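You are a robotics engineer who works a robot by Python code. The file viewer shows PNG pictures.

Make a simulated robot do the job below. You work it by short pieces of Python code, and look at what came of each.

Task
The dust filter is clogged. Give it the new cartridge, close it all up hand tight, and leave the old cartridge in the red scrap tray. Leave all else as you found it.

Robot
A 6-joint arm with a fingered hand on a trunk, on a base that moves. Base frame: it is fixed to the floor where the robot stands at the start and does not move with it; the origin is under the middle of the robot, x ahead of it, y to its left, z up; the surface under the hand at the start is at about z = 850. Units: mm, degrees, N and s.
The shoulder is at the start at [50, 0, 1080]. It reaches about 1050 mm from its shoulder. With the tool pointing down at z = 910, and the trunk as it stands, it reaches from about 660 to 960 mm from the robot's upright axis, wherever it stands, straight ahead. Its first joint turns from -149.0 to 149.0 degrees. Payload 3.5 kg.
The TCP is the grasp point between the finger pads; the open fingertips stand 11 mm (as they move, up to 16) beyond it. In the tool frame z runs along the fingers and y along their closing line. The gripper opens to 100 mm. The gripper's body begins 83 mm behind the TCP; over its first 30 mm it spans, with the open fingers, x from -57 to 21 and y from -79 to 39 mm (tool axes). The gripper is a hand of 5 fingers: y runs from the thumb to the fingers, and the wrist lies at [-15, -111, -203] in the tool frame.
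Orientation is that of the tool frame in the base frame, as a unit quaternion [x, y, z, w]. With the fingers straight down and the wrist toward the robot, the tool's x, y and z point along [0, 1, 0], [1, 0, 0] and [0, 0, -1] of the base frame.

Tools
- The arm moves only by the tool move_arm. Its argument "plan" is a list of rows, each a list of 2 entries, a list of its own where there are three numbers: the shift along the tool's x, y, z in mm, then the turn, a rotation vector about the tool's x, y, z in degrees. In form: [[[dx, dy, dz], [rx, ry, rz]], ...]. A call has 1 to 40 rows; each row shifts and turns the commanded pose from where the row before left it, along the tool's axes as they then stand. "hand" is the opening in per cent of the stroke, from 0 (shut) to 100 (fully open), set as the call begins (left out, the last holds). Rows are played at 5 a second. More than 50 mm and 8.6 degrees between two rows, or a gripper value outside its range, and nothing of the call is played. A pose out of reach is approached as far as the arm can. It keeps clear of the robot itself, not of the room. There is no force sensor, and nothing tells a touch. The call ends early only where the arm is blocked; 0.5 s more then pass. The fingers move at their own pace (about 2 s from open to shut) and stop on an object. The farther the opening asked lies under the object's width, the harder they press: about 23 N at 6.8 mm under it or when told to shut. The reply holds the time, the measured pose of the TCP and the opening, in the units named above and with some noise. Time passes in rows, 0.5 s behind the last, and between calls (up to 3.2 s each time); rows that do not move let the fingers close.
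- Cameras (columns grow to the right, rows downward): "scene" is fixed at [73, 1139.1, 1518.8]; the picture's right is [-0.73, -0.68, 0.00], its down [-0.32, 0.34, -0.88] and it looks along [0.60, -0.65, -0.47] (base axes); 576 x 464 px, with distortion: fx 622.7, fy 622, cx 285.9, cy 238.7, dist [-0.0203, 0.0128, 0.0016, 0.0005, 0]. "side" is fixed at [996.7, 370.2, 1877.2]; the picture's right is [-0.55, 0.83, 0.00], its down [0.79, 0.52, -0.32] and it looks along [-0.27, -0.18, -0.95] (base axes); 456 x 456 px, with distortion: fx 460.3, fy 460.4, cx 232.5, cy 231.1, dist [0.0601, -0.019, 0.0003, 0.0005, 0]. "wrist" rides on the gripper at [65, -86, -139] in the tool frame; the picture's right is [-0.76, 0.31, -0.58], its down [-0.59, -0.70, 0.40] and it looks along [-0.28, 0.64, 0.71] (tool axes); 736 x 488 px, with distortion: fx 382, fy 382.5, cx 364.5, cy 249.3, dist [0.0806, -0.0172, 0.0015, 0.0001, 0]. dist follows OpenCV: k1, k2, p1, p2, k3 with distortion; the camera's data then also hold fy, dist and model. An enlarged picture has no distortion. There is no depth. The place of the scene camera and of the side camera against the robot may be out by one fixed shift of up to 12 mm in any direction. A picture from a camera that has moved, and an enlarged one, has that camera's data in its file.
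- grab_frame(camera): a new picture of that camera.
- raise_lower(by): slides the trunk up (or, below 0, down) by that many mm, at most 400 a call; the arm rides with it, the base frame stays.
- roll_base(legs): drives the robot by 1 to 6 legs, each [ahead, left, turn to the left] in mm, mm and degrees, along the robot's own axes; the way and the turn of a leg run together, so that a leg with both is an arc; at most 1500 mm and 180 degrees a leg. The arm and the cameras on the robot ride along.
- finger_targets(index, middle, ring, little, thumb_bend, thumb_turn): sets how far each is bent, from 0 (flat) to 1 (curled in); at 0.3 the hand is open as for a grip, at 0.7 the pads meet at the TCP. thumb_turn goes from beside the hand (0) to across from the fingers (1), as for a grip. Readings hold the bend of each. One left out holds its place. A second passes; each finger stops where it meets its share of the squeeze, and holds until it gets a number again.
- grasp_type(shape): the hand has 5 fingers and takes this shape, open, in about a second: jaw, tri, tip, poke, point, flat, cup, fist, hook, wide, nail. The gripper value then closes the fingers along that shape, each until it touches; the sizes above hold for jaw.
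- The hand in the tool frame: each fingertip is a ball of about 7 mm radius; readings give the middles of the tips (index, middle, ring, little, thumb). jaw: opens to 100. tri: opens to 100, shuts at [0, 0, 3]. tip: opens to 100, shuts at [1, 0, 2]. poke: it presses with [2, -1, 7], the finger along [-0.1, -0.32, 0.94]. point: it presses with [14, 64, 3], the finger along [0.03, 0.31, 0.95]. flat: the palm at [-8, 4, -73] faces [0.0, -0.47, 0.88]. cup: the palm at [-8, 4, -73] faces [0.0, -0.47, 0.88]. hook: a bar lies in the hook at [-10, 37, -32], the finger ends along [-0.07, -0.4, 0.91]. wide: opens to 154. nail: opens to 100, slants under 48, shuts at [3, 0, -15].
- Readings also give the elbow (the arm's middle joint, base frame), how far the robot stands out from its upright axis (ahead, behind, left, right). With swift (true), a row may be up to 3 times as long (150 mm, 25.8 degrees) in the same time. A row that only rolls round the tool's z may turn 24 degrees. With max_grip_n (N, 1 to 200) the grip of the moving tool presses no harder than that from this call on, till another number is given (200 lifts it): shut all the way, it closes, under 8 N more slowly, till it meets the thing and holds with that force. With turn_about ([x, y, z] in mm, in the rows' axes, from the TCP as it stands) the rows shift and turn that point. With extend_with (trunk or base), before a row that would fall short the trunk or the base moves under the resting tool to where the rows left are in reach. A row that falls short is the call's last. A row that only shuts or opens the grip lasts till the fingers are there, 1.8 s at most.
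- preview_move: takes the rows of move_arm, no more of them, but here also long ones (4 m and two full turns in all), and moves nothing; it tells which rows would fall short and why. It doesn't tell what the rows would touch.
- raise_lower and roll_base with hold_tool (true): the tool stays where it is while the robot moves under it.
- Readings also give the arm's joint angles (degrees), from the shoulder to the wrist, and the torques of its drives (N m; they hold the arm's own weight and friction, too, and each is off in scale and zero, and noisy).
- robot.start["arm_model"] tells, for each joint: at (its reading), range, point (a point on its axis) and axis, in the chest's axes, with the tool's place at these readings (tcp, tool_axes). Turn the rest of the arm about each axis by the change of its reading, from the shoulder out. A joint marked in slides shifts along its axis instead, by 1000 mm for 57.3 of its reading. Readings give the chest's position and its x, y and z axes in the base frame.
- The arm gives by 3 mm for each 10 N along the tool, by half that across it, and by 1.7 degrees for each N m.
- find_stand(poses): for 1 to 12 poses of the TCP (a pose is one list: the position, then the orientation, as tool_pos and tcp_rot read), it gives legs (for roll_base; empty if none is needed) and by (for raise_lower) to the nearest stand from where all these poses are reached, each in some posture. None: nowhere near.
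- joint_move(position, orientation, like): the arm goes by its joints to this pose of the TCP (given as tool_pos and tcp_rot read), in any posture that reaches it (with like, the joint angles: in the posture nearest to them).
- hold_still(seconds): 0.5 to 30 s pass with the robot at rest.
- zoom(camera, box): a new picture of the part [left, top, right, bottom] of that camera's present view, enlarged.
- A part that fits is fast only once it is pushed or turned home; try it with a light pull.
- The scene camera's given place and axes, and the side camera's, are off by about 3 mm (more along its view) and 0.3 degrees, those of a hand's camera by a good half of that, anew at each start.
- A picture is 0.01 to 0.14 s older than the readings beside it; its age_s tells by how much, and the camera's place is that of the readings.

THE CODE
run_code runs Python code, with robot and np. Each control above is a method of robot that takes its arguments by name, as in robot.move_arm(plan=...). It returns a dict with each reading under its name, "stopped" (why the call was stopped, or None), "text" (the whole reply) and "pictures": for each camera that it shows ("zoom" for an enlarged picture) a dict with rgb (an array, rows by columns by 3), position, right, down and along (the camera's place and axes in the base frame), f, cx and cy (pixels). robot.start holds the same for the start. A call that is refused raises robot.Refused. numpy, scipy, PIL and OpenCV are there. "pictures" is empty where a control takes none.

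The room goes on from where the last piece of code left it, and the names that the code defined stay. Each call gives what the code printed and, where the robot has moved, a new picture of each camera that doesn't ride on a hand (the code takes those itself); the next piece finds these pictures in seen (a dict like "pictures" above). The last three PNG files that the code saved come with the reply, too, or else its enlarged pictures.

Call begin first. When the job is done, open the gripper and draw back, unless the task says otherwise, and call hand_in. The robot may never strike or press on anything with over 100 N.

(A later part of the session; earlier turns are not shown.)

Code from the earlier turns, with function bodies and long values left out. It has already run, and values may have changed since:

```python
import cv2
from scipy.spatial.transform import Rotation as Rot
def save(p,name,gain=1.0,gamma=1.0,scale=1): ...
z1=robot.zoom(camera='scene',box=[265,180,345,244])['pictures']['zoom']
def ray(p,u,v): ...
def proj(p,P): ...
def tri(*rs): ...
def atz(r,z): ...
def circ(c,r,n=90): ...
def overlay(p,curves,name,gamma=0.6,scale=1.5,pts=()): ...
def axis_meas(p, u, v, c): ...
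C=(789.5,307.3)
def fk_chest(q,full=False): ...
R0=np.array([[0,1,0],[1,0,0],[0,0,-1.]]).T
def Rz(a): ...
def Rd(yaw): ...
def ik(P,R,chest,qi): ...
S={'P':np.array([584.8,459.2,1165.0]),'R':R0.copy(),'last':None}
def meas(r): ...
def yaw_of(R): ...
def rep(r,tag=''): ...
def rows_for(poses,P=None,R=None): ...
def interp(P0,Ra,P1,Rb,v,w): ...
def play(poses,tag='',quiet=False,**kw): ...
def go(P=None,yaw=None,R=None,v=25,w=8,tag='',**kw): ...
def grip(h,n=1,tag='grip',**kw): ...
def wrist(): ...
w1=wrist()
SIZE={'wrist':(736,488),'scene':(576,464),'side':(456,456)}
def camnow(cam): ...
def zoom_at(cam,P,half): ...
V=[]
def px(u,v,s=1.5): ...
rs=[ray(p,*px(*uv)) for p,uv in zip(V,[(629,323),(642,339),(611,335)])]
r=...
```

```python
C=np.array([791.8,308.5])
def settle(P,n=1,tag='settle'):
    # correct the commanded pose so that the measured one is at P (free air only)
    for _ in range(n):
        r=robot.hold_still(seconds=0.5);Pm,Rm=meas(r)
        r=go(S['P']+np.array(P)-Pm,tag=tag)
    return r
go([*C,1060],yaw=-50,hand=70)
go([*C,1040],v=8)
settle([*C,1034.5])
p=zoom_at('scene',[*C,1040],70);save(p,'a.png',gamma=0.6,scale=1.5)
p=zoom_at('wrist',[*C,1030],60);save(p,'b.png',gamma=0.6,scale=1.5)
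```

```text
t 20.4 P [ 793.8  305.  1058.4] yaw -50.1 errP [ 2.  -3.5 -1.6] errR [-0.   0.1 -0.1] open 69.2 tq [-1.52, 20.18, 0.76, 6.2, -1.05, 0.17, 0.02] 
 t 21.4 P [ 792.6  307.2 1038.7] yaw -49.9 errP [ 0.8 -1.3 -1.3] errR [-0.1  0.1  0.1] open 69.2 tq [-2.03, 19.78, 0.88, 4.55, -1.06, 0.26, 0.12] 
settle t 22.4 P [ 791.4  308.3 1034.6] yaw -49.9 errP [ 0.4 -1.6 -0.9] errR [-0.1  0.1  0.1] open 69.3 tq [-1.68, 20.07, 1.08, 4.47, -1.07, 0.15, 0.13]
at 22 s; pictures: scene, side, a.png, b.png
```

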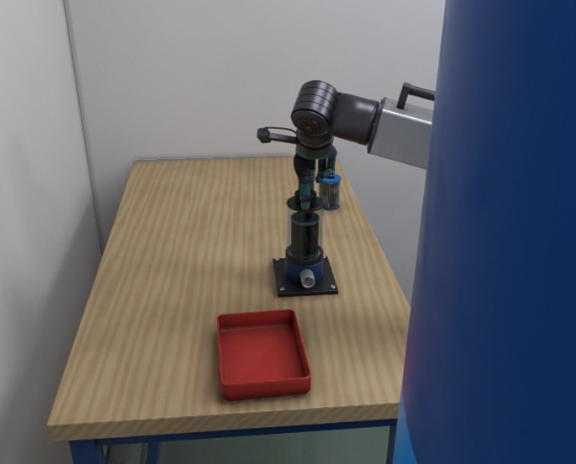

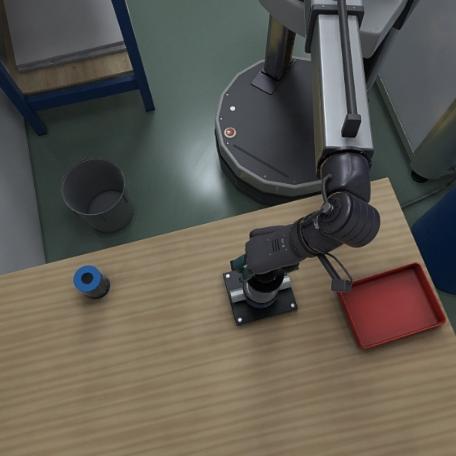

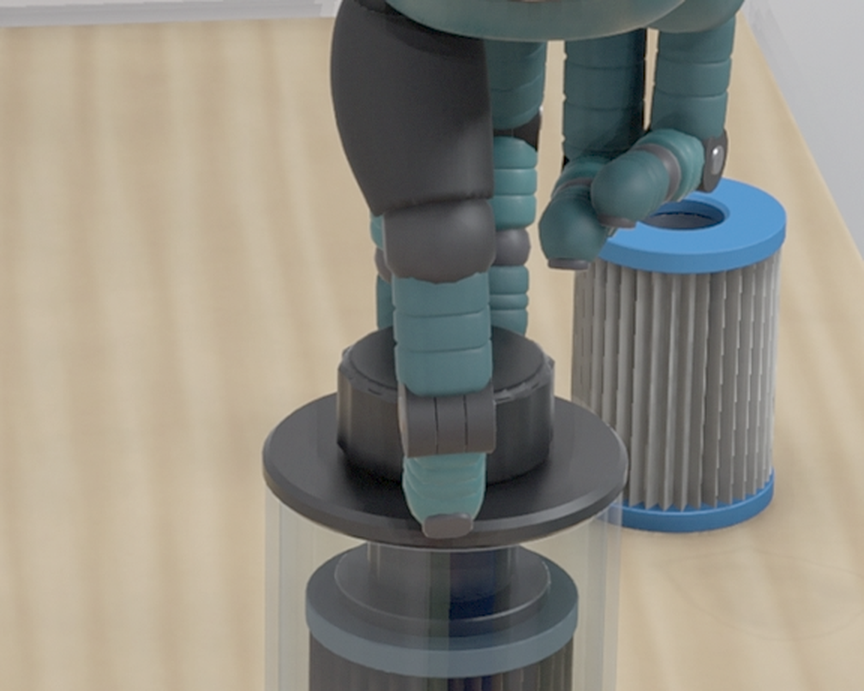

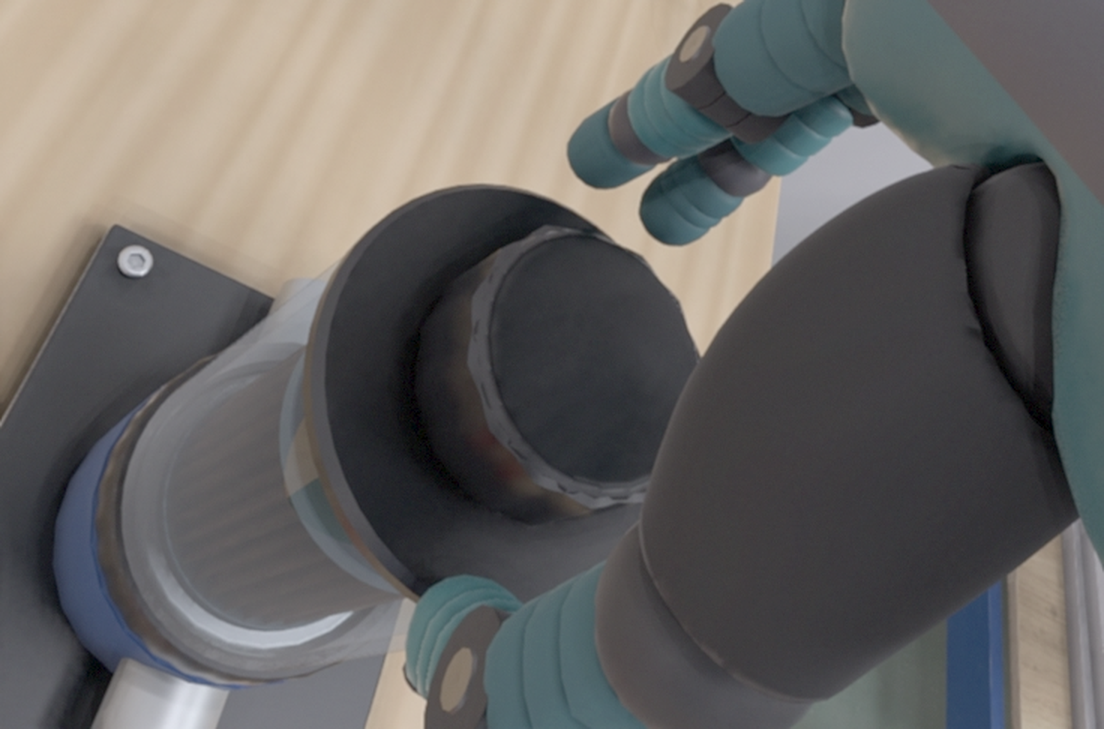

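```python
BOXT=[265,180,345,244];BOXB=[265,230,345,294]
def zs(box): return robot.zoom(camera='scene',box=box)['pictures']['zoom']
r=grip(0,n=3);print(r['fingertips'],r['bend'])
pa=zoom_at('wrist',[*C,1030],60);save(pa,'a.png',gamma=0.6,scale=1.5)
for y in (-45,-40,-35,-30,-20):
    r=go(yaw=y,w=2.5);print('   ',r['fingertips'][0],r['fingertips'][1],r['fingertips'][4])
pb=zoom_at('wrist',[*C,1030],60);save(pb,'b.png',gamma=0.6,scale=1.5)
save(zs(BOXB),'c.png',gamma=0.55,scale=1.5)
```

```text
grip t 25.1 P [ 791.7  308.5 1036.3] yaw -49.9 errP [ 0.7 -1.4  0.8] errR [-0.3  0.   0.1] open 32.1 tq [-2.86, 19.75, 0.8, 4.89, -0.72, 0.1, 0.09] 
[[8.9, 23.0, 3.9], [-8.9, 22.3, 4.2], [-23.1, -19.7, -49.2], [-30.8, -17.9, -59.9], [-0.4, -26.6, 3.6]] [0.58, 0.58, 0.99, 1.0, 0.55, 1.0]
 t 26.0 P [ 792.3  307.4 1036.1] yaw -45.2 errP [ 1.3 -2.5  0.6] errR [-0.2  0.3 -0.2] open 32.1 tq [-3.72, 20.93, 1.11, 7.56, -0.71, 0.85, 0.05] 
    [8.9, 23.0, 3.9] [-9.0, 20.7, 4.0] [2.5, -27.4, 2.4]
 t 26.8 P [ 791.8  307.7 1036.2] yaw -40.8 errP [ 0.8 -2.2  0.7] errR [-0.3 -0.1 -0.8] open 30.9 tq [-5.71, 21.81, 0.78, 8.92, -0.11, 1.42, -0.06] 
    [8.9, 23.0, 3.9] [-8.4, 22.2, 3.7] [2.8, -25.8, 2.5]
 t 27.6 P [ 792.1  307.9 1036.2] yaw -35.5 errP [ 1.1 -2.   0.7] errR [ 0.1  0.1 -0.5] open 30.9 tq [-4.68, 19.81, 0.83, 5.32, -0.06, 0.66, -0.16] 
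    [8.9, 23.0, 3.9] [-8.4, 22.2, 3.7] [1.9, -26.5, 2.8]
 t 28.2 P [ 790.6  309.1 1035.6] yaw -30.7 errP [-0.4 -0.8  0.1] errR [-0.4 -0.1 -0.7] open 30.6 tq [-3.59, 20.23, 0.95, 2.88, -0.51, 0.06, -0.08] 
    [8.9, 23.0, 3.9] [-8.4, 22.2, 3.7] [0.3, -26.2, 2.9]
 t 29.5 P [ 794.   308.9 1035.5] yaw -20.0 errP [ 3. -1.  0.] errR [ 0.  -0.4 -0. ] open 30.2 tq [-1.67, 20.4, 0.86, 1.33, -0.86, -0.15, -0.06] 
    [9.6, 22.1, 3.6] [-9.2, 22.9, 3.6] [-4.4, -26.1, 1.9]
at 29 s; pictures: scene, side, a.png, b.png, c.png
```

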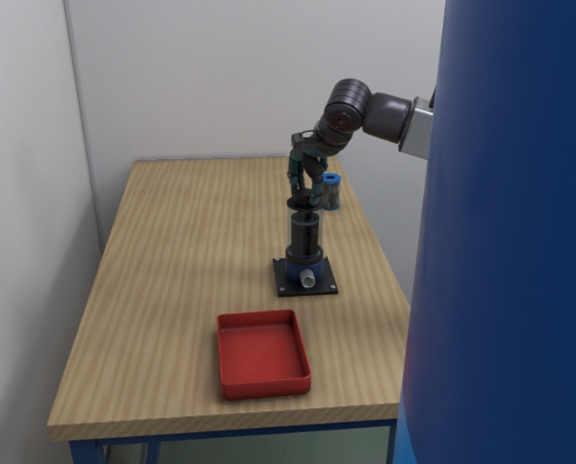

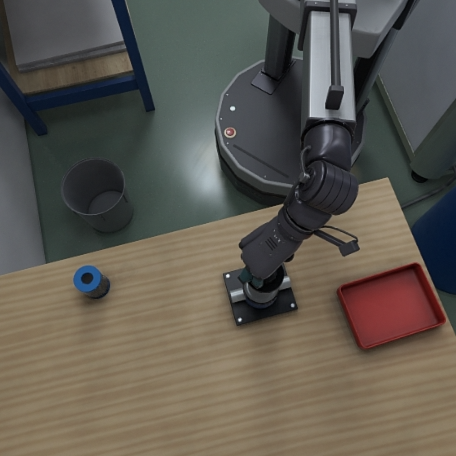

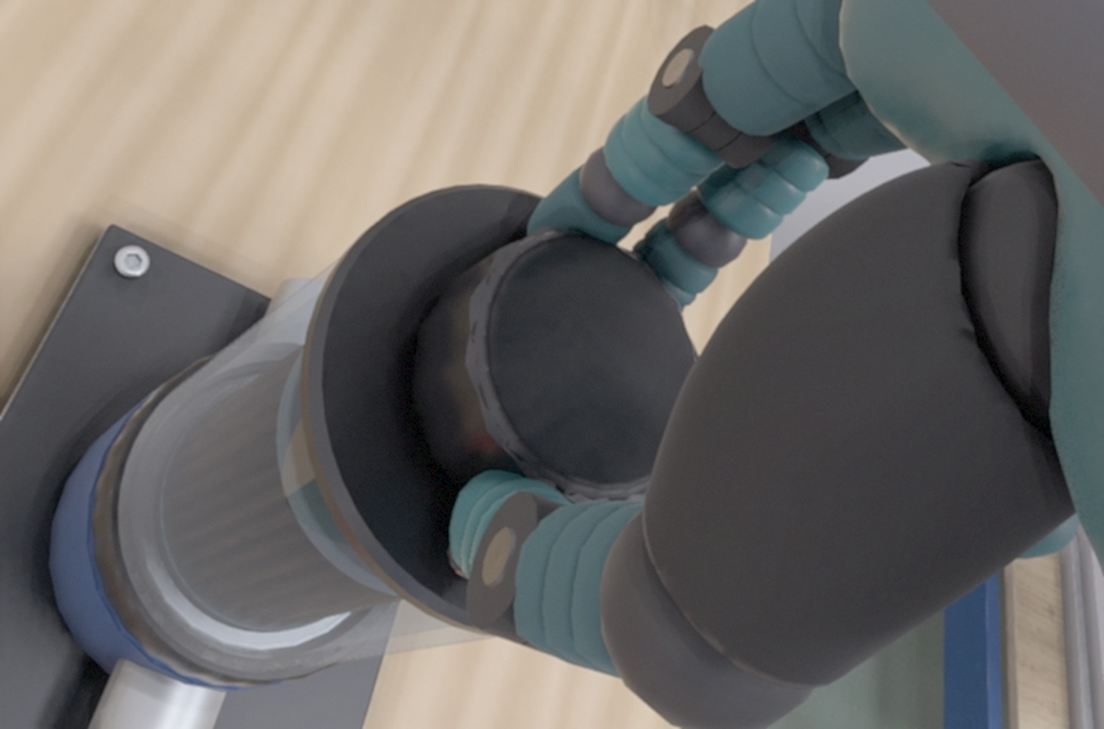

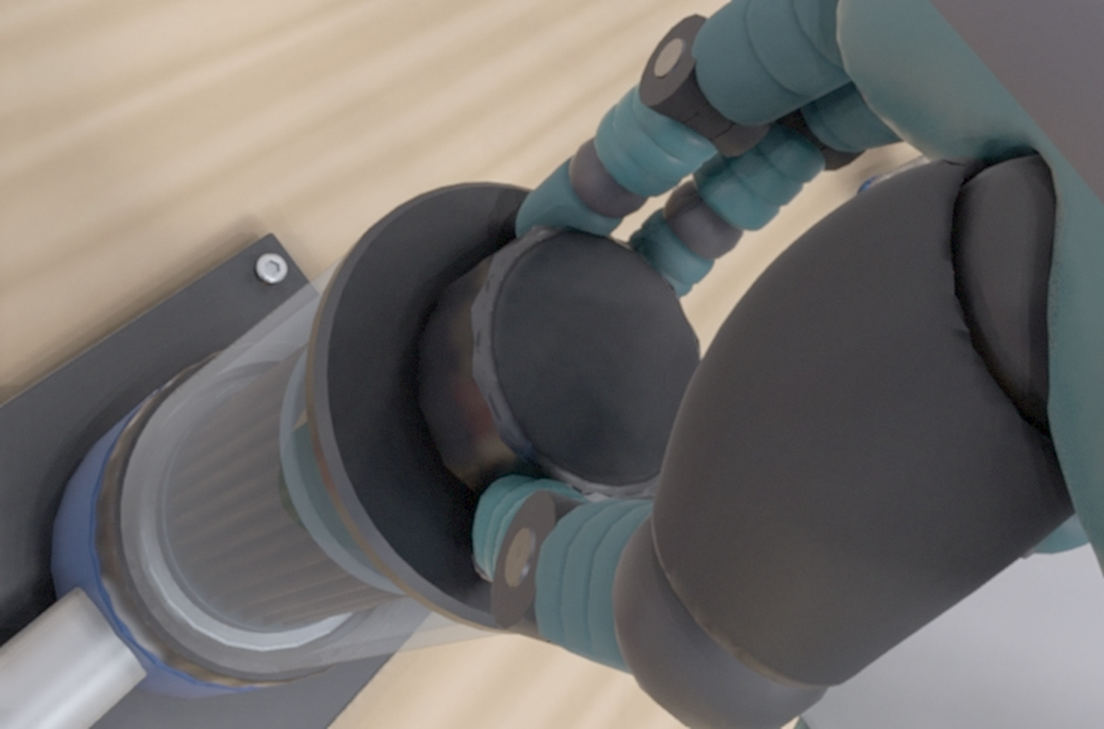

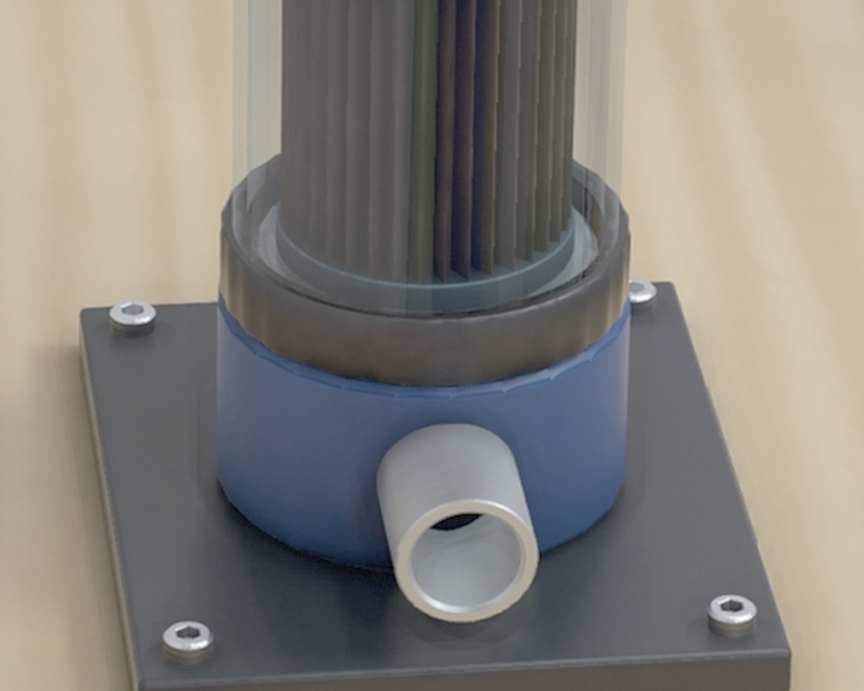

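```python
for y in (10,40,70,90):
    r=go(yaw=y,w=6);print('   ',r['fingertips'][0],r['fingertips'][1],r['fingertips'][4])
pb=zoom_at('wrist',[*C,1030],60);save(pb,'a.png',gamma=0.6,scale=1.5)
grip(66,n=2)
save(zs(BOXT),'b.png',gamma=0.55,scale=1.5)
save(zs(BOXB),'c.png',gamma=0.55,scale=1.5)
```

```text
t 31.0 P [ 792.5  308.6 1035.8] yaw 10.0 errP [ 1.5 -1.3  0.3] errR [-0.2 -0.  -0. ] open 29.9 tq [-2.1, 19.58, 1.01, 3.36, -0.06, 0.48, 0.13] 
    [8.8, 22.5, 4.4] [-9.2, 22.9, 3.6] [0.3, -26.6, 3.2]
 t 32.4 P [ 792.7  309.1 1036.2] yaw 40.0 errP [ 1.7 -0.8  0.7] errR [-0.  -0.4  0. ] open 29.9 tq [-1.74, 19.8, 0.82, 3.37, 0.21, 0.39, 0.06] 
    [8.8, 22.5, 4.4] [-7.8, 21.8, 3.7] [0.3, -26.6, 3.2]
 t 33.7 P [ 792.3  309.7 1037.1] yaw 70.0 errP [ 1.3 -0.2  1.6] errR [ 0.2 -0.3 -0. ] open 29.1 tq [-2.32, 18.1, 0.94, 0.67, 0.27, -0.44, 0.14] 
    [8.8, 22.5, 4.4] [-8.4, 22.9, 4.0] [0.3, -26.6, 3.2]
 t 34.7 P [ 792.   309.8 1037.2] yaw 85.3 errP [ 1.  -0.1  1.7] errR [ 0.2 -0.2 -4.7] open 29.1 tq [-1.68, 18.3, 1.1, 1.05, 0.13, -0.63, 0.13] 
    [8.8, 22.5, 4.4] [-8.4, 22.9, 4.0] [0.3, -26.6, 3.2]
grip t 36.7 P [ 791.9  309.1 1035.8] yaw 85.3 errP [ 0.9 -0.8  0.3] errR [ 0.1 -0.2 -4.7] open 67.7 tq [-1.83, 20.51, 0.59, 4.85, 0.44, 0.23, 0.08]
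at 37 s; pictures: scene, side, a.png, b.png, c.png
```

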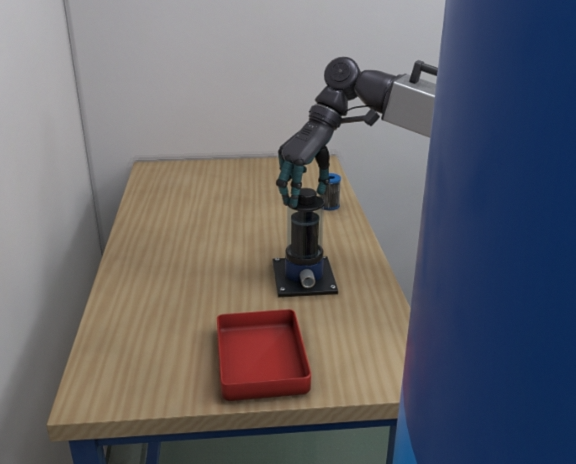

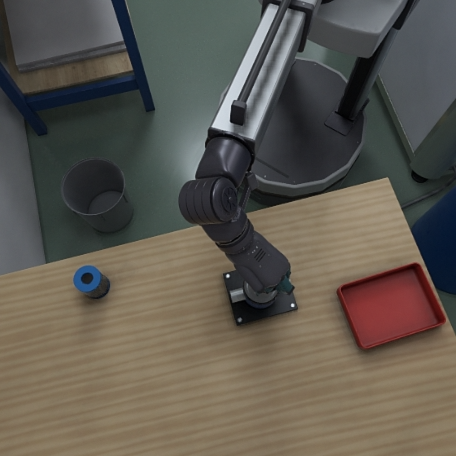

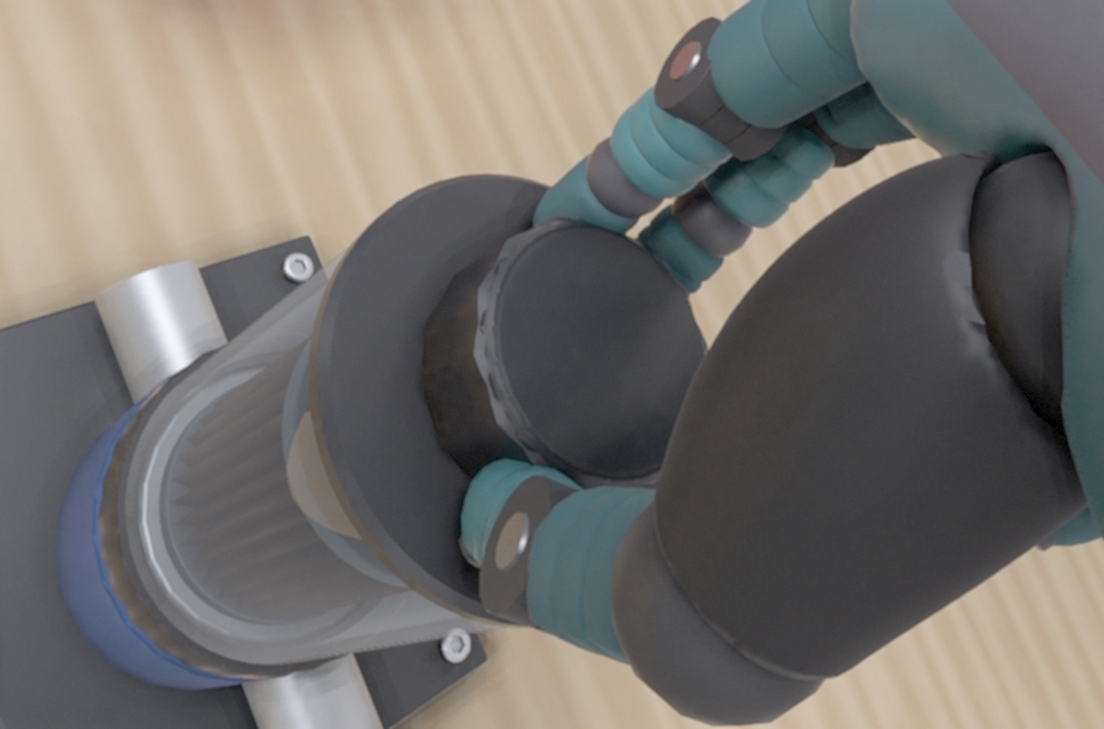

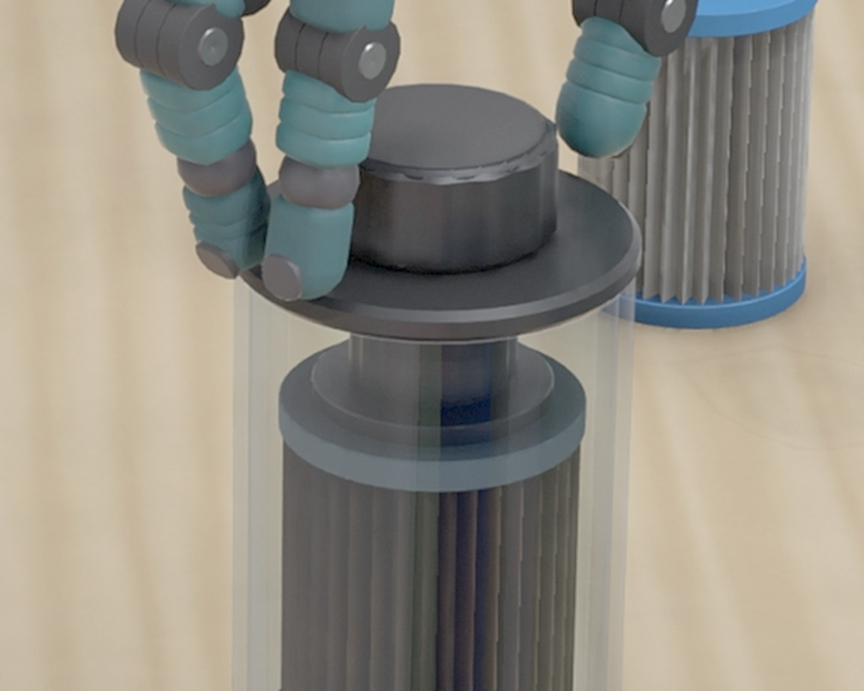

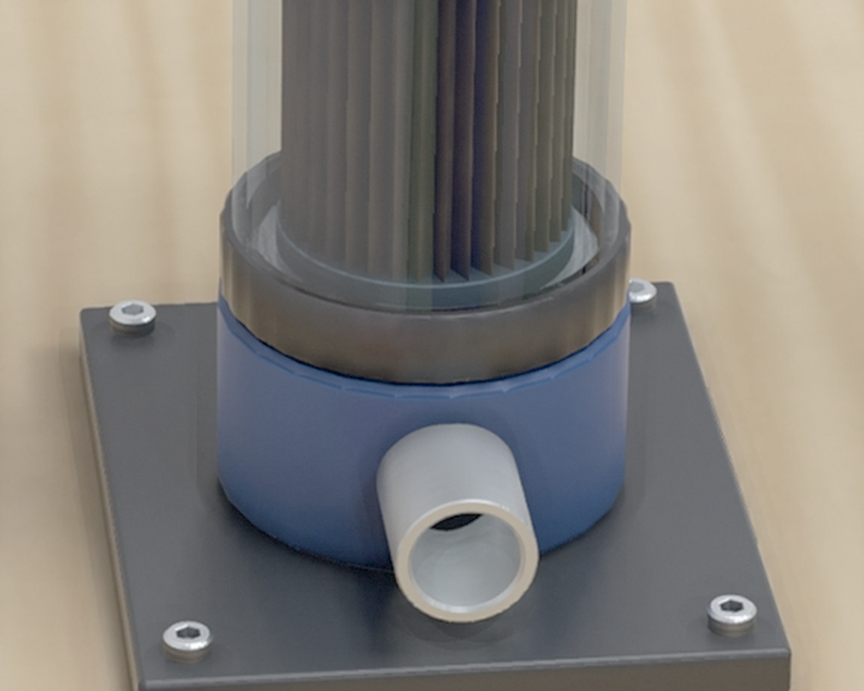

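```python
print(S['last']['text'])
r=go(yaw=70);print(r['text'])
```

```text
clock: 36.7
tool_pos: [791.9, 309.1, 1035.8]
tcp_rot: [0.041, 0.999, 0.001, 0.002]
opening: 67.7
shape: tri
bend: [0.43, 0.43, 0.94, 0.96, 0.44, 1.0]
fingertips: [[9.6, 39.5, 4.3], [-7.7, 41.1, 3.9], [-24.3, -16.5, -42.3], [-34.2, -16.0, -50.9], [0.9, -41.9, 2.4]]
joint angles: [-14.7, 101.7, 0.0, 17.7, 34.7, -87.9, -67.7]
joint torques: [-1.83, 20.51, 0.59, 4.85, 0.44, 0.23, 0.08]
elbow: [703.0, 169.3, 1218.2]
joints allow a turn about the tool's z of: [150.0, 0.0]
trunk travel left (down, up): [-575.0, 135.0]
robot x, y, heading: [-1.4, -0.5, -0.2]
stands out: [856.0, 337.0, 375.0, 314.0]
chest position: [-0.4, 0.9, 1080.9]
chest axes: [[1.0, 0.0, 0.0002], [0.0, 1.0, -0.0012], [-0.0002, 0.0012, 1.0]]
 t 37.7 P [ 791.6  307.8 1037.1] yaw 65.2 errP [ 0.6 -2.1  1.6] errR [-0.2  0.2 -4.8] open 67.7 tq [-2.13, 19.75, 0.77, 5.62, 0.24, 0.5, 0.1] 
clock: 37.7
tool_pos: [791.6, 307.8, 1037.1]
tcp_rot: [0.215, 0.977, -0.002, -0.001]
opening: 67.7
shape: tri
bend: [0.43, 0.43, 0.94, 0.96, 0.44, 1.0]
fingertips: [[9.6, 39.5, 4.3], [-7.7, 41.1, 3.9], [-24.5, -15.9, -40.8], [-32.9, -16.0, -49.5], [0.9, -41.9, 2.4]]
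joint angles: [-15.8, 102.3, 0.0, 15.8, 27.9, -77.9, -49.3]
joint torques: [-2.13, 19.75, 0.77, 5.62, 0.24, 0.5, 0.1]
elbow: [667.6, 174.3, 1220.0]
joints allow a turn about the tool's z of: [130.0, -20.0]
trunk travel left (down, up): [-575.0, 135.0]
robot x, y, heading: [-1.4, -0.5, -0.2]
stands out: [858.0, 337.0, 369.0, 314.0]
chest position: [-0.5, 0.9, 1080.9]
chest axes: [[1.0, 0.0, 0.0004], [0.0, 1.0, -0.0012], [-0.0004, 0.0012, 1.0]]
at 38 s; pictures: scene, side
```

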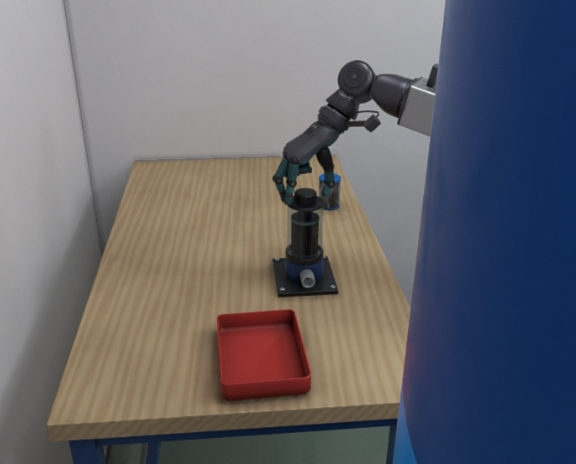

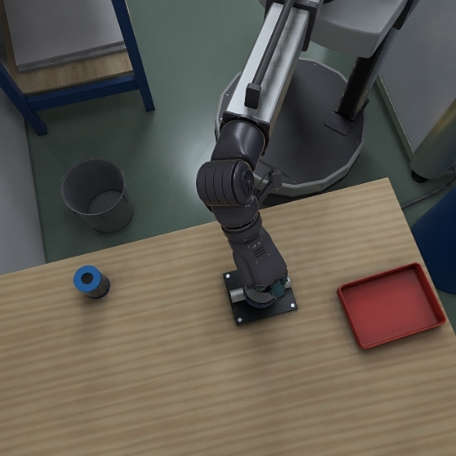

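```python
S['R']=Rd(65.3)
KEYS=('clock','tool_pos','tcp_rot','opening','shape','bend','fingertips','joint','elbow','trunk','robot x','stands','chest')
def extra(r): return [l for l in r['text'].split('\n') if not l.startswith(KEYS)]
def play(poses,tag='',quiet=False,**kw):
    for i in range(0,len(poses),40):
        ch_=poses[i:i+40]
        r=robot.move_arm(plan=rows_for(ch_),**kw)
        S['P'],S['R']=np.array(ch_[-1][0],float),ch_[-1][1]
        ex=extra(r)
        if ex: print('EXTRA',ex)
        if r['stopped'] or any('short' in l or 'reach' in l or 'block' in l for l in ex):
            rep(r,tag);S['P'],S['R']=meas(r);raise RuntimeError('stopped; commanded pose set to measured')
    if not quiet: rep(r,tag)
    S['last']=r
    return r
def lid_edge(p,cols=(280,320),rows=(150,240)):
    g=p['rgb'][:,cols[0]:cols[1]].astype(float).mean((1,2));d=np.gradient(cv2.GaussianBlur(g[:,None],(1,5),1)[:,0])
    return g,d
def shift(p,ref,box,rng=70):
    a=cv2.cvtColor(ref['rgb'],cv2.COLOR_RGB2GRAY).astype(np.float32);b=cv2.cvtColor(p['rgb'],cv2.COLOR_RGB2GRAY).astype(np.float32)
    l,t,r_,bt=box;T=a[t:bt,l:r_];t0=max(0,t-rng);l0=l-8
    m=cv2.matchTemplate(b[t0:bt+10,l0:r_+8],T,cv2.TM_CCOEFF_NORMED);j,i=np.unravel_index(m.argmax(),m.shape)
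    sub=0
    if 0<j<m.shape[0]-1: sub=0.5*(m[j-1,i]-m[j+1,i])/(m[j-1,i]-2*m[j,i]+m[j+1,i])
    return t0+j+sub-t,l0+i-l,float(m.max())
k=(proj(z1,[*C,1020])-proj(z1,[*C,1021]))[0,1];print('px/mm',k)
def bowl_rise():
    p=zs(BOXT);dy,dx,sc_=shift(p,z1,(265,185,375,232));print('bowl rise %.2f mm (dx %d, score %.2f)'%(-dy/k,dx,sc_));return -dy/k,p
h,p=bowl_rise()
CC=np.array([791.0,309.9])
def stroke(z,y0,y1,dz,op,w=8,**kw):
    go([*CC,z],yaw=(yaw_of(S['R'])+y0)/2,w=16,quiet=True);go(yaw=y0,w=16,tag='back')
    grip(0,n=2,**kw)
    r=go([*CC,z+dz],yaw=y1,w=w,tag='turned');print('   ',r['fingertips'][0],r['fingertips'][1],r['fingertips'][4])
    grip(op,n=2,quiet=True)
def turn_to(y,w=16,**kw):
    return go(yaw=y,w=w,**kw)
def stroke(z,y0,y1,dz,op,w=8,**kw):
    go([*CC,z],quiet=True);turn_to(y0,tag='back')
    grip(0,n=2,**kw)
    r=go([*CC,z+dz],yaw=y1,w=w,tag='turned');print('   ',r['fingertips'][0],r['fingertips'][1],r['fingertips'][4])
    grip(op,n=2,quiet=True)
for i in range(2):
    stroke(1035+h,-55,80,1.1,66)
    h,p=bowl_rise()
save(p,'b.png',gamma=0.55,scale=1.5)
save(zs(BOXB),'c.png',gamma=0.55,scale=1.5)
```

```text
px/mm 3.394303641224326
bowl rise 1.12 mm (dx -1, score 0.95)
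back t 40.2 P [ 791.   309.  1036.3] yaw -55.1 errP [ 0.   -0.9   0.18] errR [-0.1 -0.  -0.1] open 67.7 tq [-1.47, 19.72, 0.93, 3.94, -1.09, 0.2, 0.06] 
grip t 42.9 P [ 791.9  309.7 1036.1] yaw -55.1 errP [ 0.9  -0.2  -0.02] errR [-0.2 -0.1 -0.1] open 31.4 tq [-3.6, 20.5, 0.96, 4.62, -0.75, 0.04, 0.01] 
turned t 46.7 P [ 791.3  309.7 1037.8] yaw 79.9 errP [ 0.3  -0.2   0.58] errR [ 0.2 -0.5 -0.1] open 29.6 tq [-0.86, 20.91, 0.96, 2.94, 0.31, -0.16, 0.15] 
    [9.6, 22.9, 4.4] [-9.2, 23.2, 4.2] [-0.7, -25.3, 3.1]
bowl rise 2.30 mm (dx 0, score 0.95)
back t 51.1 P [ 791.7  308.3 1038.7] yaw -55.2 errP [ 0.7 -1.6  1.4] errR [ 0.  -0.1 -0.2] open 68.7 tq [-2.29, 19.91, 1.24, 4.48, -1.12, 0.08, 0.08] 
grip t 53.4 P [ 791.6  308.7 1038.2] yaw -55.2 errP [ 0.6 -1.2  0.9] errR [-0.1  0.1 -0.2] open 32.1 tq [-2.62, 20.83, 0.8, 5.1, -1.0, 0.14, 0.09] 
turned t 57.2 P [ 792.6  309.9 1039.5] yaw 80.1 errP [1.6 0.  1.1] errR [-0.1 -0.3  0.1] open 29.6 tq [-0.44, 20.34, 0.94, 0.96, 0.35, -0.66, 0.15] 
    [9.0, 22.4, 4.7] [-8.8, 21.9, 3.3] [-0.2, -26.1, 3.3]
bowl rise 3.32 mm (dx -3, score 0.95)
at 59 s; pictures: scene, side, b.png, c.png
```

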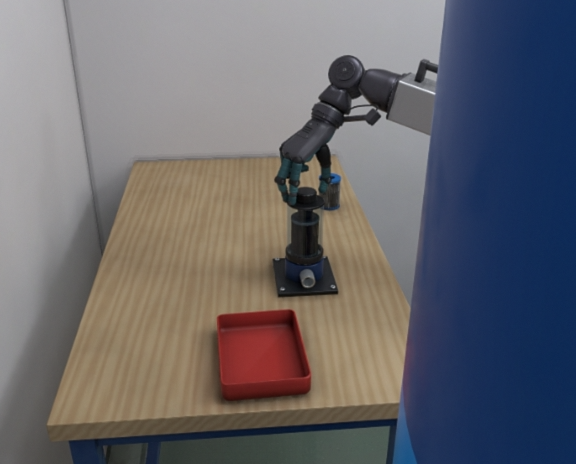

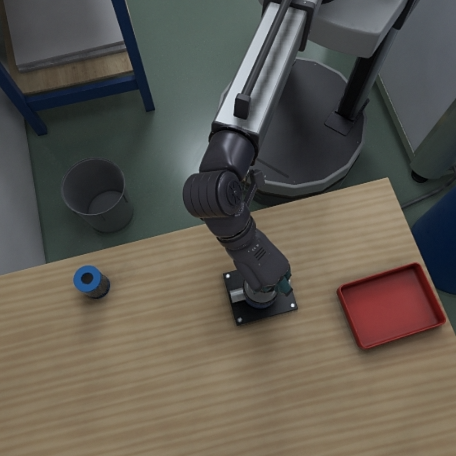

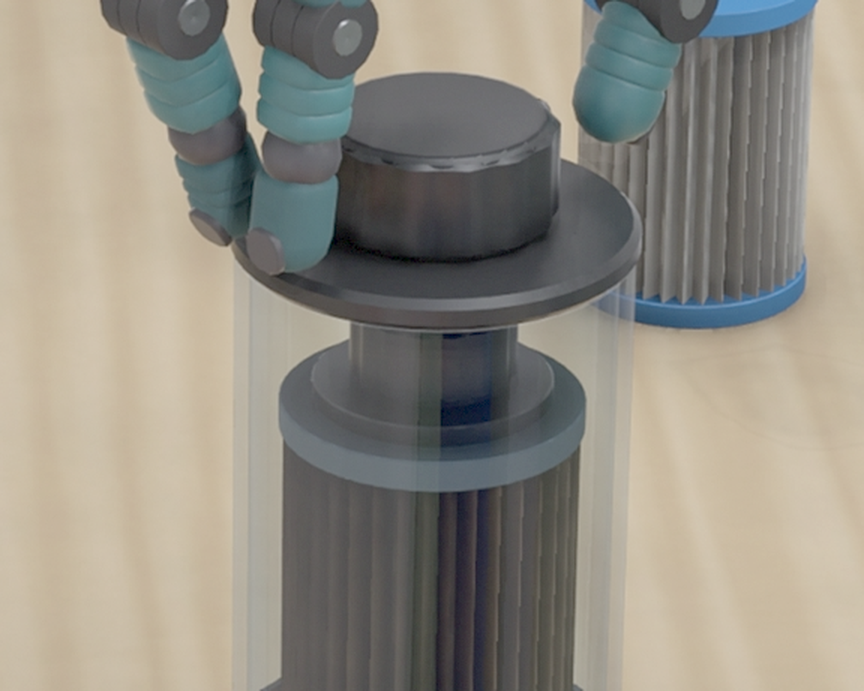

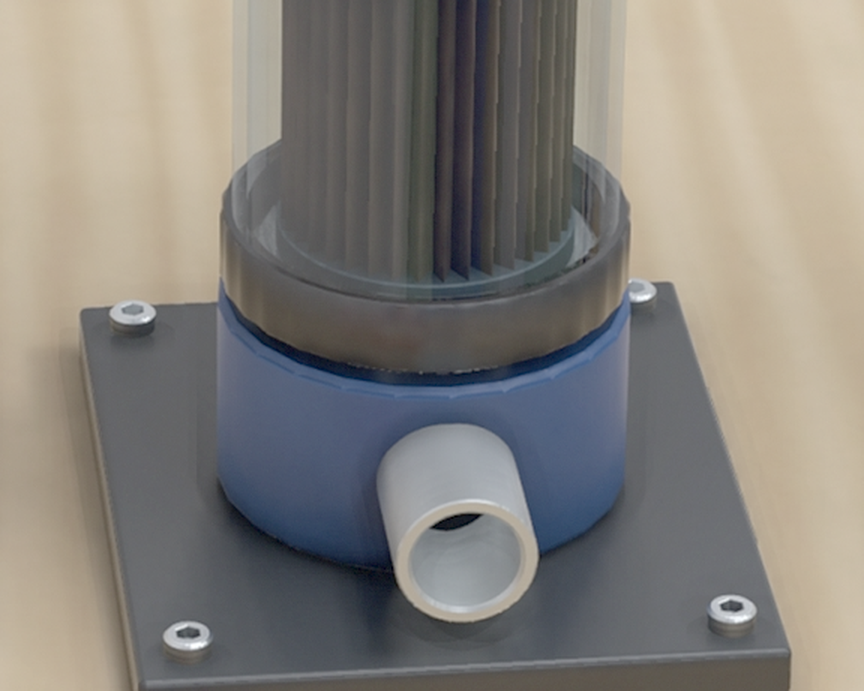

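```python
def stroke_test(z,y0,y1,dz,op,risefn,h,w=8,pull=2.5,**kw):
    go([*CC,z],quiet=True);turn_to(y0,tag='back')
    grip(0,n=2,**kw)
    r=go([*CC,z+dz],yaw=y1,w=w,tag='turned');print('   ',r['fingertips'][0],r['fingertips'][1],r['fingertips'][4])
    h1,p=risefn()
    go([*CC,z+dz+pull],v=1.5,tag='pull')
    h2,p=risefn()
    if h2-h1>1.0: return True,h2,p
    go([*CC,z+dz],quiet=True)
    grip(op,n=2,quiet=True)
    h3,p=risefn()
    return False,h3,p
for i in range(3):
    free,h,p=stroke_test(1034.5+h,-55,80,1.1,66,bowl_rise,h)
    if free: break
print(free)
save(p,'b.png',gamma=0.55,scale=1.5)
save(zs(BOXB),'c.png',gamma=0.55,scale=1.5)
```

```text
back t 62.3 P [ 791.2  308.2 1041.1] yaw -55.0 errP [ 0.2  -1.7   3.28] errR [0.1 0.1 0. ] open 66.2 tq [-2.39, 19.69, 0.64, 4.5, -1.09, 0.21, 0.1] 
grip t 64.8 P [ 790.6  309.1 1038.8] yaw -55.0 errP [-0.4  -0.8   0.98] errR [0.2 0.1 0. ] open 31.9 tq [-2.38, 21.23, 0.49, 6.24, -1.0, 0.35, 0.13] 
turned t 68.7 P [ 792.1  309.6 1040.5] yaw 79.8 errP [ 1.1  -0.3   1.58] errR [-0.1 -0.2 -0.2] open 31.1 tq [-1.94, 20.24, 0.92, 2.99, 0.56, -0.14, 0.14] 
    [9.4, 22.9, 4.2] [-10.2, 22.6, 3.6] [0.1, -25.2, 3.2]
bowl rise 4.47 mm (dx -2, score 0.94)
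pull t 69.3 P [ 792.1  309.3 1042.8] yaw 79.6 errP [ 1.1  -0.6   1.38] errR [-0.  -0.1 -0.4] open 28.5 tq [-2.11, 24.54, 0.67, 2.65, 0.74, -0.51, 0.28] 
bowl rise 4.48 mm (dx -2, score 0.94)
bowl rise 4.49 mm (dx -2, score 0.95)
back t 74.3 P [ 791.1  308.4 1041.5] yaw -55.2 errP [ 0.1  -1.5   2.51] errR [-0.3  0.  -0.2] open 66.8 tq [-2.16, 19.3, 0.98, 4.58, -1.12, 0.09, 0.09] 
grip t 76.8 P [ 791.3  308.3 1041.5] yaw -55.2 errP [ 0.3  -1.6   2.51] errR [-0.3  0.  -0.2] open 32.5 tq [-2.05, 20.19, 0.95, 4.44, -0.96, -0.12, 0.08] 
turned t 80.7 P [ 791.7  308.9 1043.3] yaw 79.8 errP [ 0.7  -1.    3.21] errR [-0.  -0.1 -0.2] open 32.2 tq [-2.34, 20.89, 0.43, 3.41, 0.68, -0.07, 0.18] 
    [8.3, 23.8, 3.8] [-9.6, 22.9, 3.3] [0.6, -24.6, 2.6]
bowl rise 5.62 mm (dx -2, score 0.94)
pull t 81.6 P [ 791.6  308.8 1043.6] yaw 79.7 errP [ 0.6  -1.1   1.01] errR [ 0.   0.  -0.3] open 31.5 tq [-1.07, 22.62, 0.58, 5.96, 0.62, 0.45, 0.13] 
bowl rise 5.64 mm (dx -2, score 0.94)
bowl rise 5.64 mm (dx -2, score 0.95)
back t 86.6 P [ 790.5  307.5 1042.4] yaw -55.1 errP [-0.5  -2.4   2.26] errR [ 0.1  0.  -0.1] open 68.1 tq [-1.97, 19.52, 1.13, 4.62, -1.19, 0.03, 0.1] 
grip t 89.3 P [ 791.   307.8 1043. ] yaw -55.0 errP [ 0.   -2.1   2.86] errR [-0.1  0.1  0. ] open 29.4 tq [-3.84, 19.84, 0.89, 5.17, -0.52, 0.19, 0.14] 
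turned t 93.2 P [ 792.1  309.  1044.5] yaw 80.0 errP [ 1.1  -0.9   3.26] errR [ 0.1 -0.2  0. ] open 27.9 tq [-1.17, 20.77, 0.95, 5.73, 0.41, 0.27, 0.15] 
    [9.2, 22.7, 3.3] [-9.0, 22.7, 4.2] [-0.2, -25.8, 2.7]
bowl rise 6.81 mm (dx 7, score 0.91)
pull t 93.8 P [ 791.6  309.5 1046. ] yaw 79.8 errP [ 0.6  -0.4   2.26] errR [ 0.1 -0.  -0.2] open 29.6 tq [-1.8, 21.22, 0.67, 5.89, 0.45, 0.29, 0.18] 
bowl rise 8.60 mm (dx 6, score 0.91)
True
at 94 s; pictures: scene, side, b.png, c.png
```

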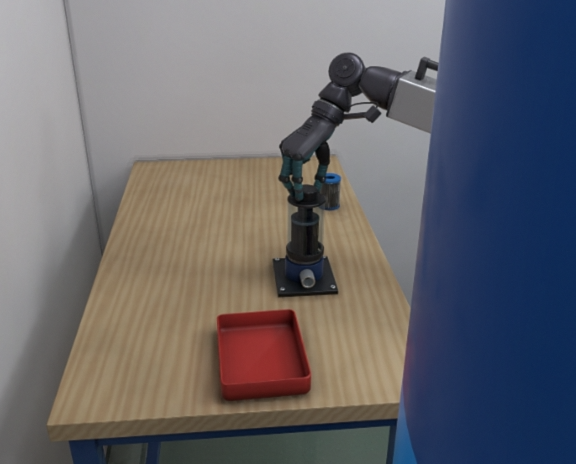

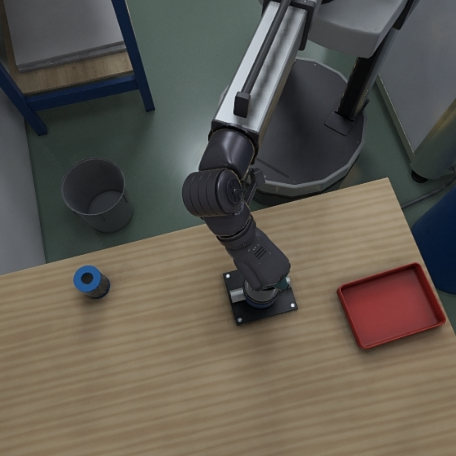

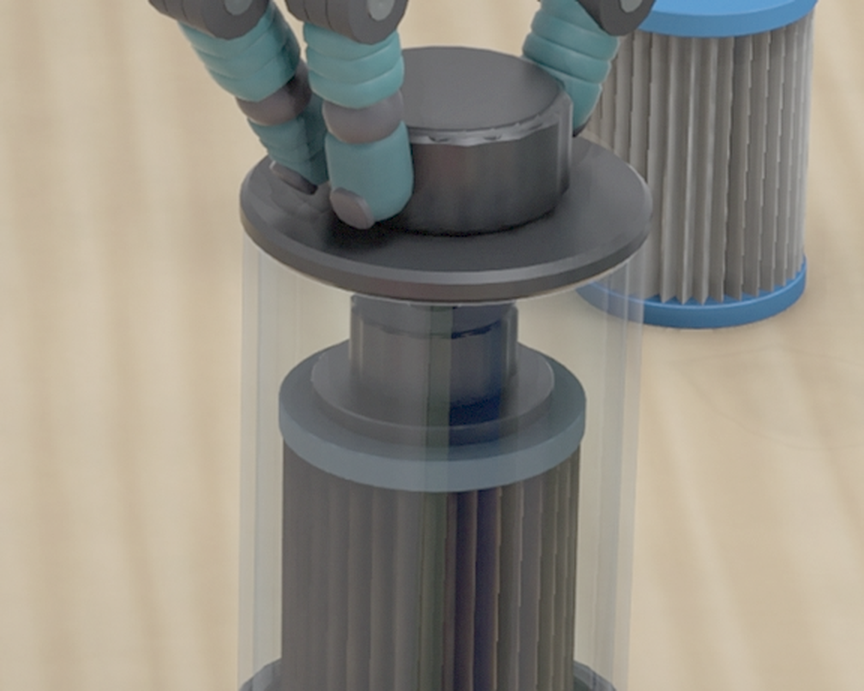

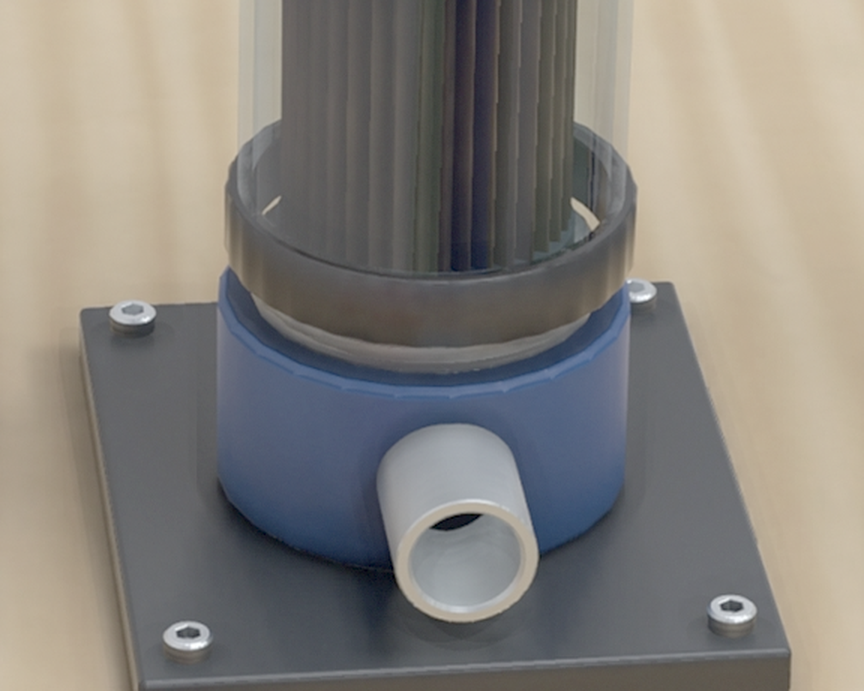

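```python
z=S['P'][2]
go([*CC,z+10],v=5)
go([*CC,z+20],yaw=50,v=5,w=6)
go([*CC,z+70],v=8)
save(zs([255,150,365,305]),'a.png',gamma=0.6,scale=1.5)
go([*CC,z+135],v=8)
save(zs([255,125,365,280]),'b.png',gamma=0.6,scale=1.5)
save(zs(BOXT),'c.png',gamma=0.55,scale=1.5)
print(S['last']['fingertips'])
```

```text
t 94.7 P [ 792.1  309.4 1056. ] yaw 79.8 errP [ 1.1  -0.5   2.26] errR [ 0.1 -0.  -0.2] open 28.4 tq [-1.61, 21.11, 0.78, 5.27, 0.59, 0.44, 0.1] 
 t 96.1 P [ 790.5  308.6 1066.5] yaw 49.5 errP [-0.5  -1.3   2.76] errR [-0.1 -0.1 -0.5] open 27.7 tq [-2.0, 20.77, 0.97, 6.84, 0.14, 0.83, 0.11] 
 t 98.0 P [ 791.9  308.6 1116. ] yaw 49.9 errP [ 0.9  -1.3   2.26] errR [-0.2 -0.3 -0.1] open 27.6 tq [-1.48, 20.65, 1.17, 8.1, 0.26, 0.77, 0.1] 
 t 100.4 P [ 791.7  308.9 1182. ] yaw 49.9 errP [ 0.7  -1.    3.26] errR [-0.2 -0.2 -0.1] open 27.6 tq [-1.64, 20.79, 0.61, 10.1, 0.25, 0.72, 0.06] 
[[7.9, 22.0, 3.6], [-9.6, 20.9, 4.4], [-23.5, -19.4, -55.3], [-31.7, -17.2, -62.2], [-0.1, -26.9, 3.3]]
at 100 s; pictures: scene, side, a.png, b.png, c.png
```

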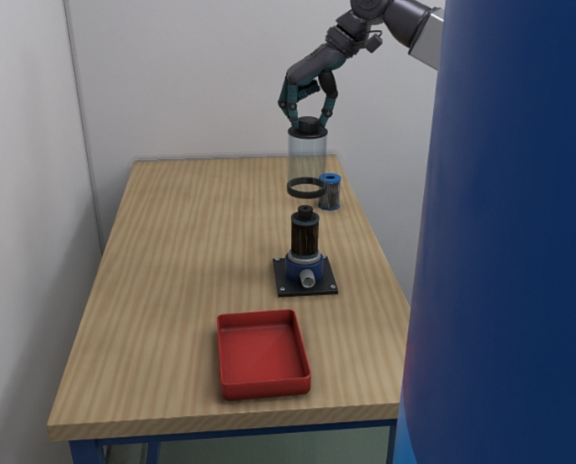

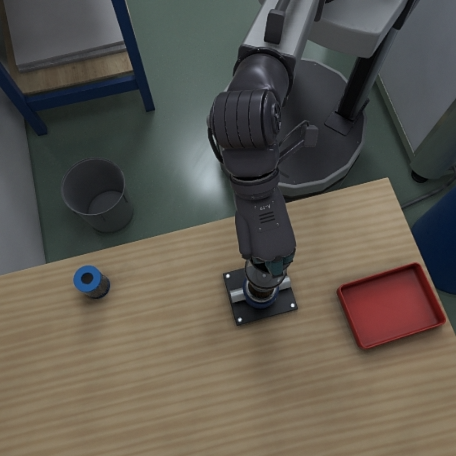

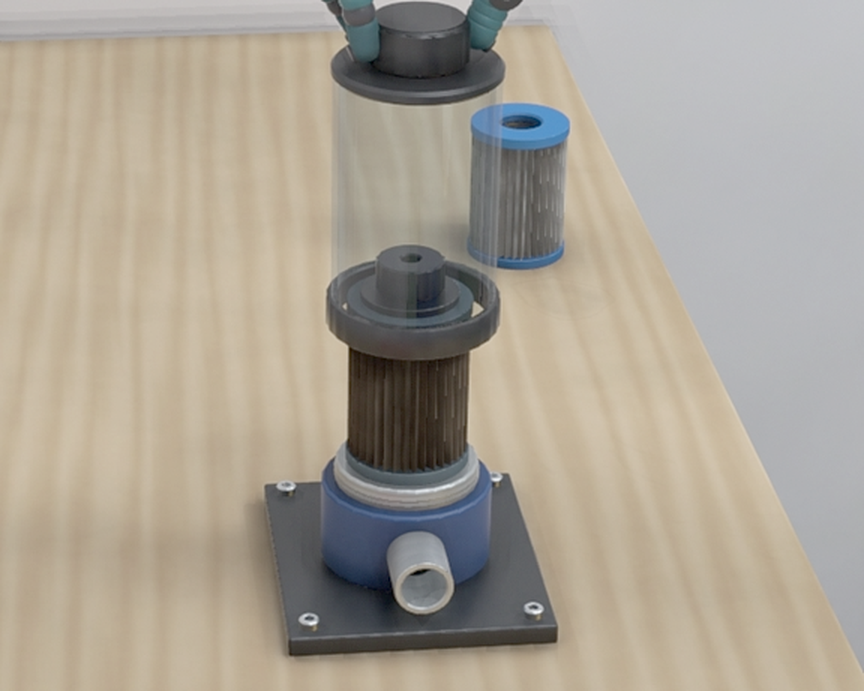

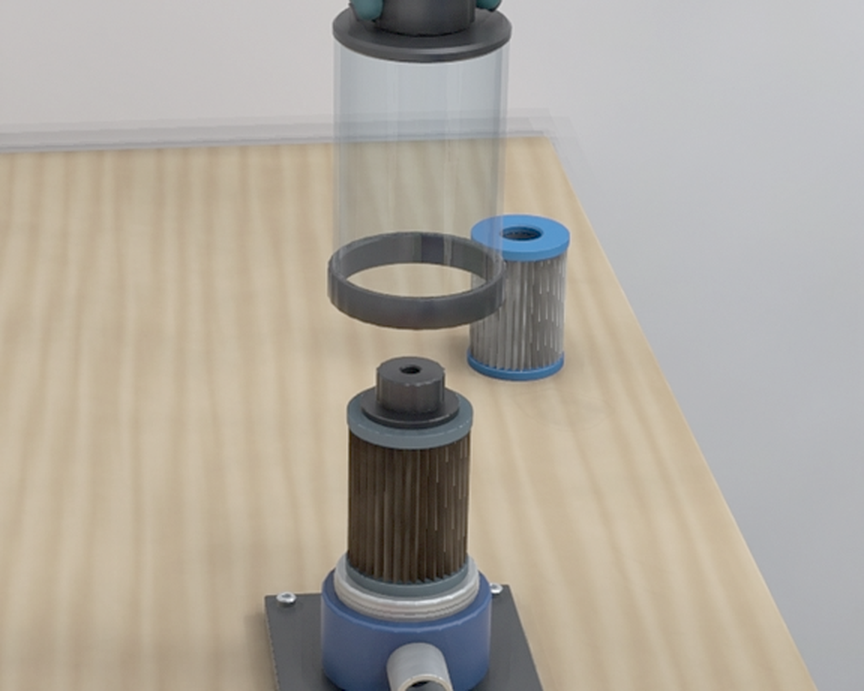

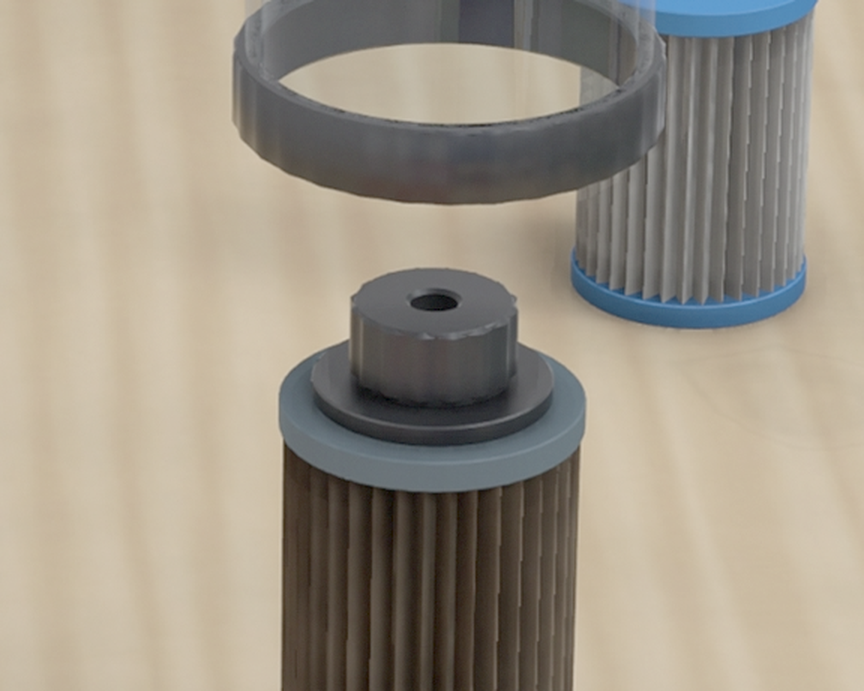

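```python
pn0=zs(BOXT);pb0=zs(BOXB)
def preview(poses):
    r=robot.preview_move(plan=rows_for(poses));print(r['text'])
BS=np.array([905.,150.])
preview([(np.array([*BS,1178]),Rd(10)),(np.array([*BS,985]),Rd(10))])
go([*BS,1178],yaw=10,v=20,w=6)
go([*BS,1010],v=20)
go([*BS,996],v=4)
save(zoom_at('scene',[*BS,900],100),'a.png',gamma=0.6,scale=1.5)
save(pb0,'b.png',gamma=0.6,scale=1.5)
```

```text
every row is in reach
fingertips at the last pose, as now bent (base frame): [[925.0, 160.0, 984.0], [927.0, 142.0, 984.0], [890.0, 123.0, 1043.0], [894.0, 114.0, 1051.0], [878.0, 144.0, 985.0]]
 t 102.9 P [ 906.5  149.  1181.7] yaw 10.0 errP [ 1.5 -1.   3.7] errR [ 0.1  0.1 -0. ] open 26.5 tq [-1.94, 21.77, 1.21, 9.54, -0.31, 0.98, 0.07] 
 t 105.2 P [ 906.8  147.6 1011.2] yaw 10.0 errP [ 1.8 -2.4  1.2] errR [-0.   0.2 -0. ] open 27.5 tq [-1.25, 22.14, 0.84, 4.35, -0.21, 0.96, 0.11] 
 t 106.3 P [905.2 147.7 998.3] yaw 10.0 errP [ 0.2 -2.3  2.3] errR [-0.   0.2 -0. ] open 27.5 tq [-2.49, 22.26, 0.82, 3.16, -0.3, 0.92, 0.18]
at 106 s; pictures: scene, side, a.png, b.png
```

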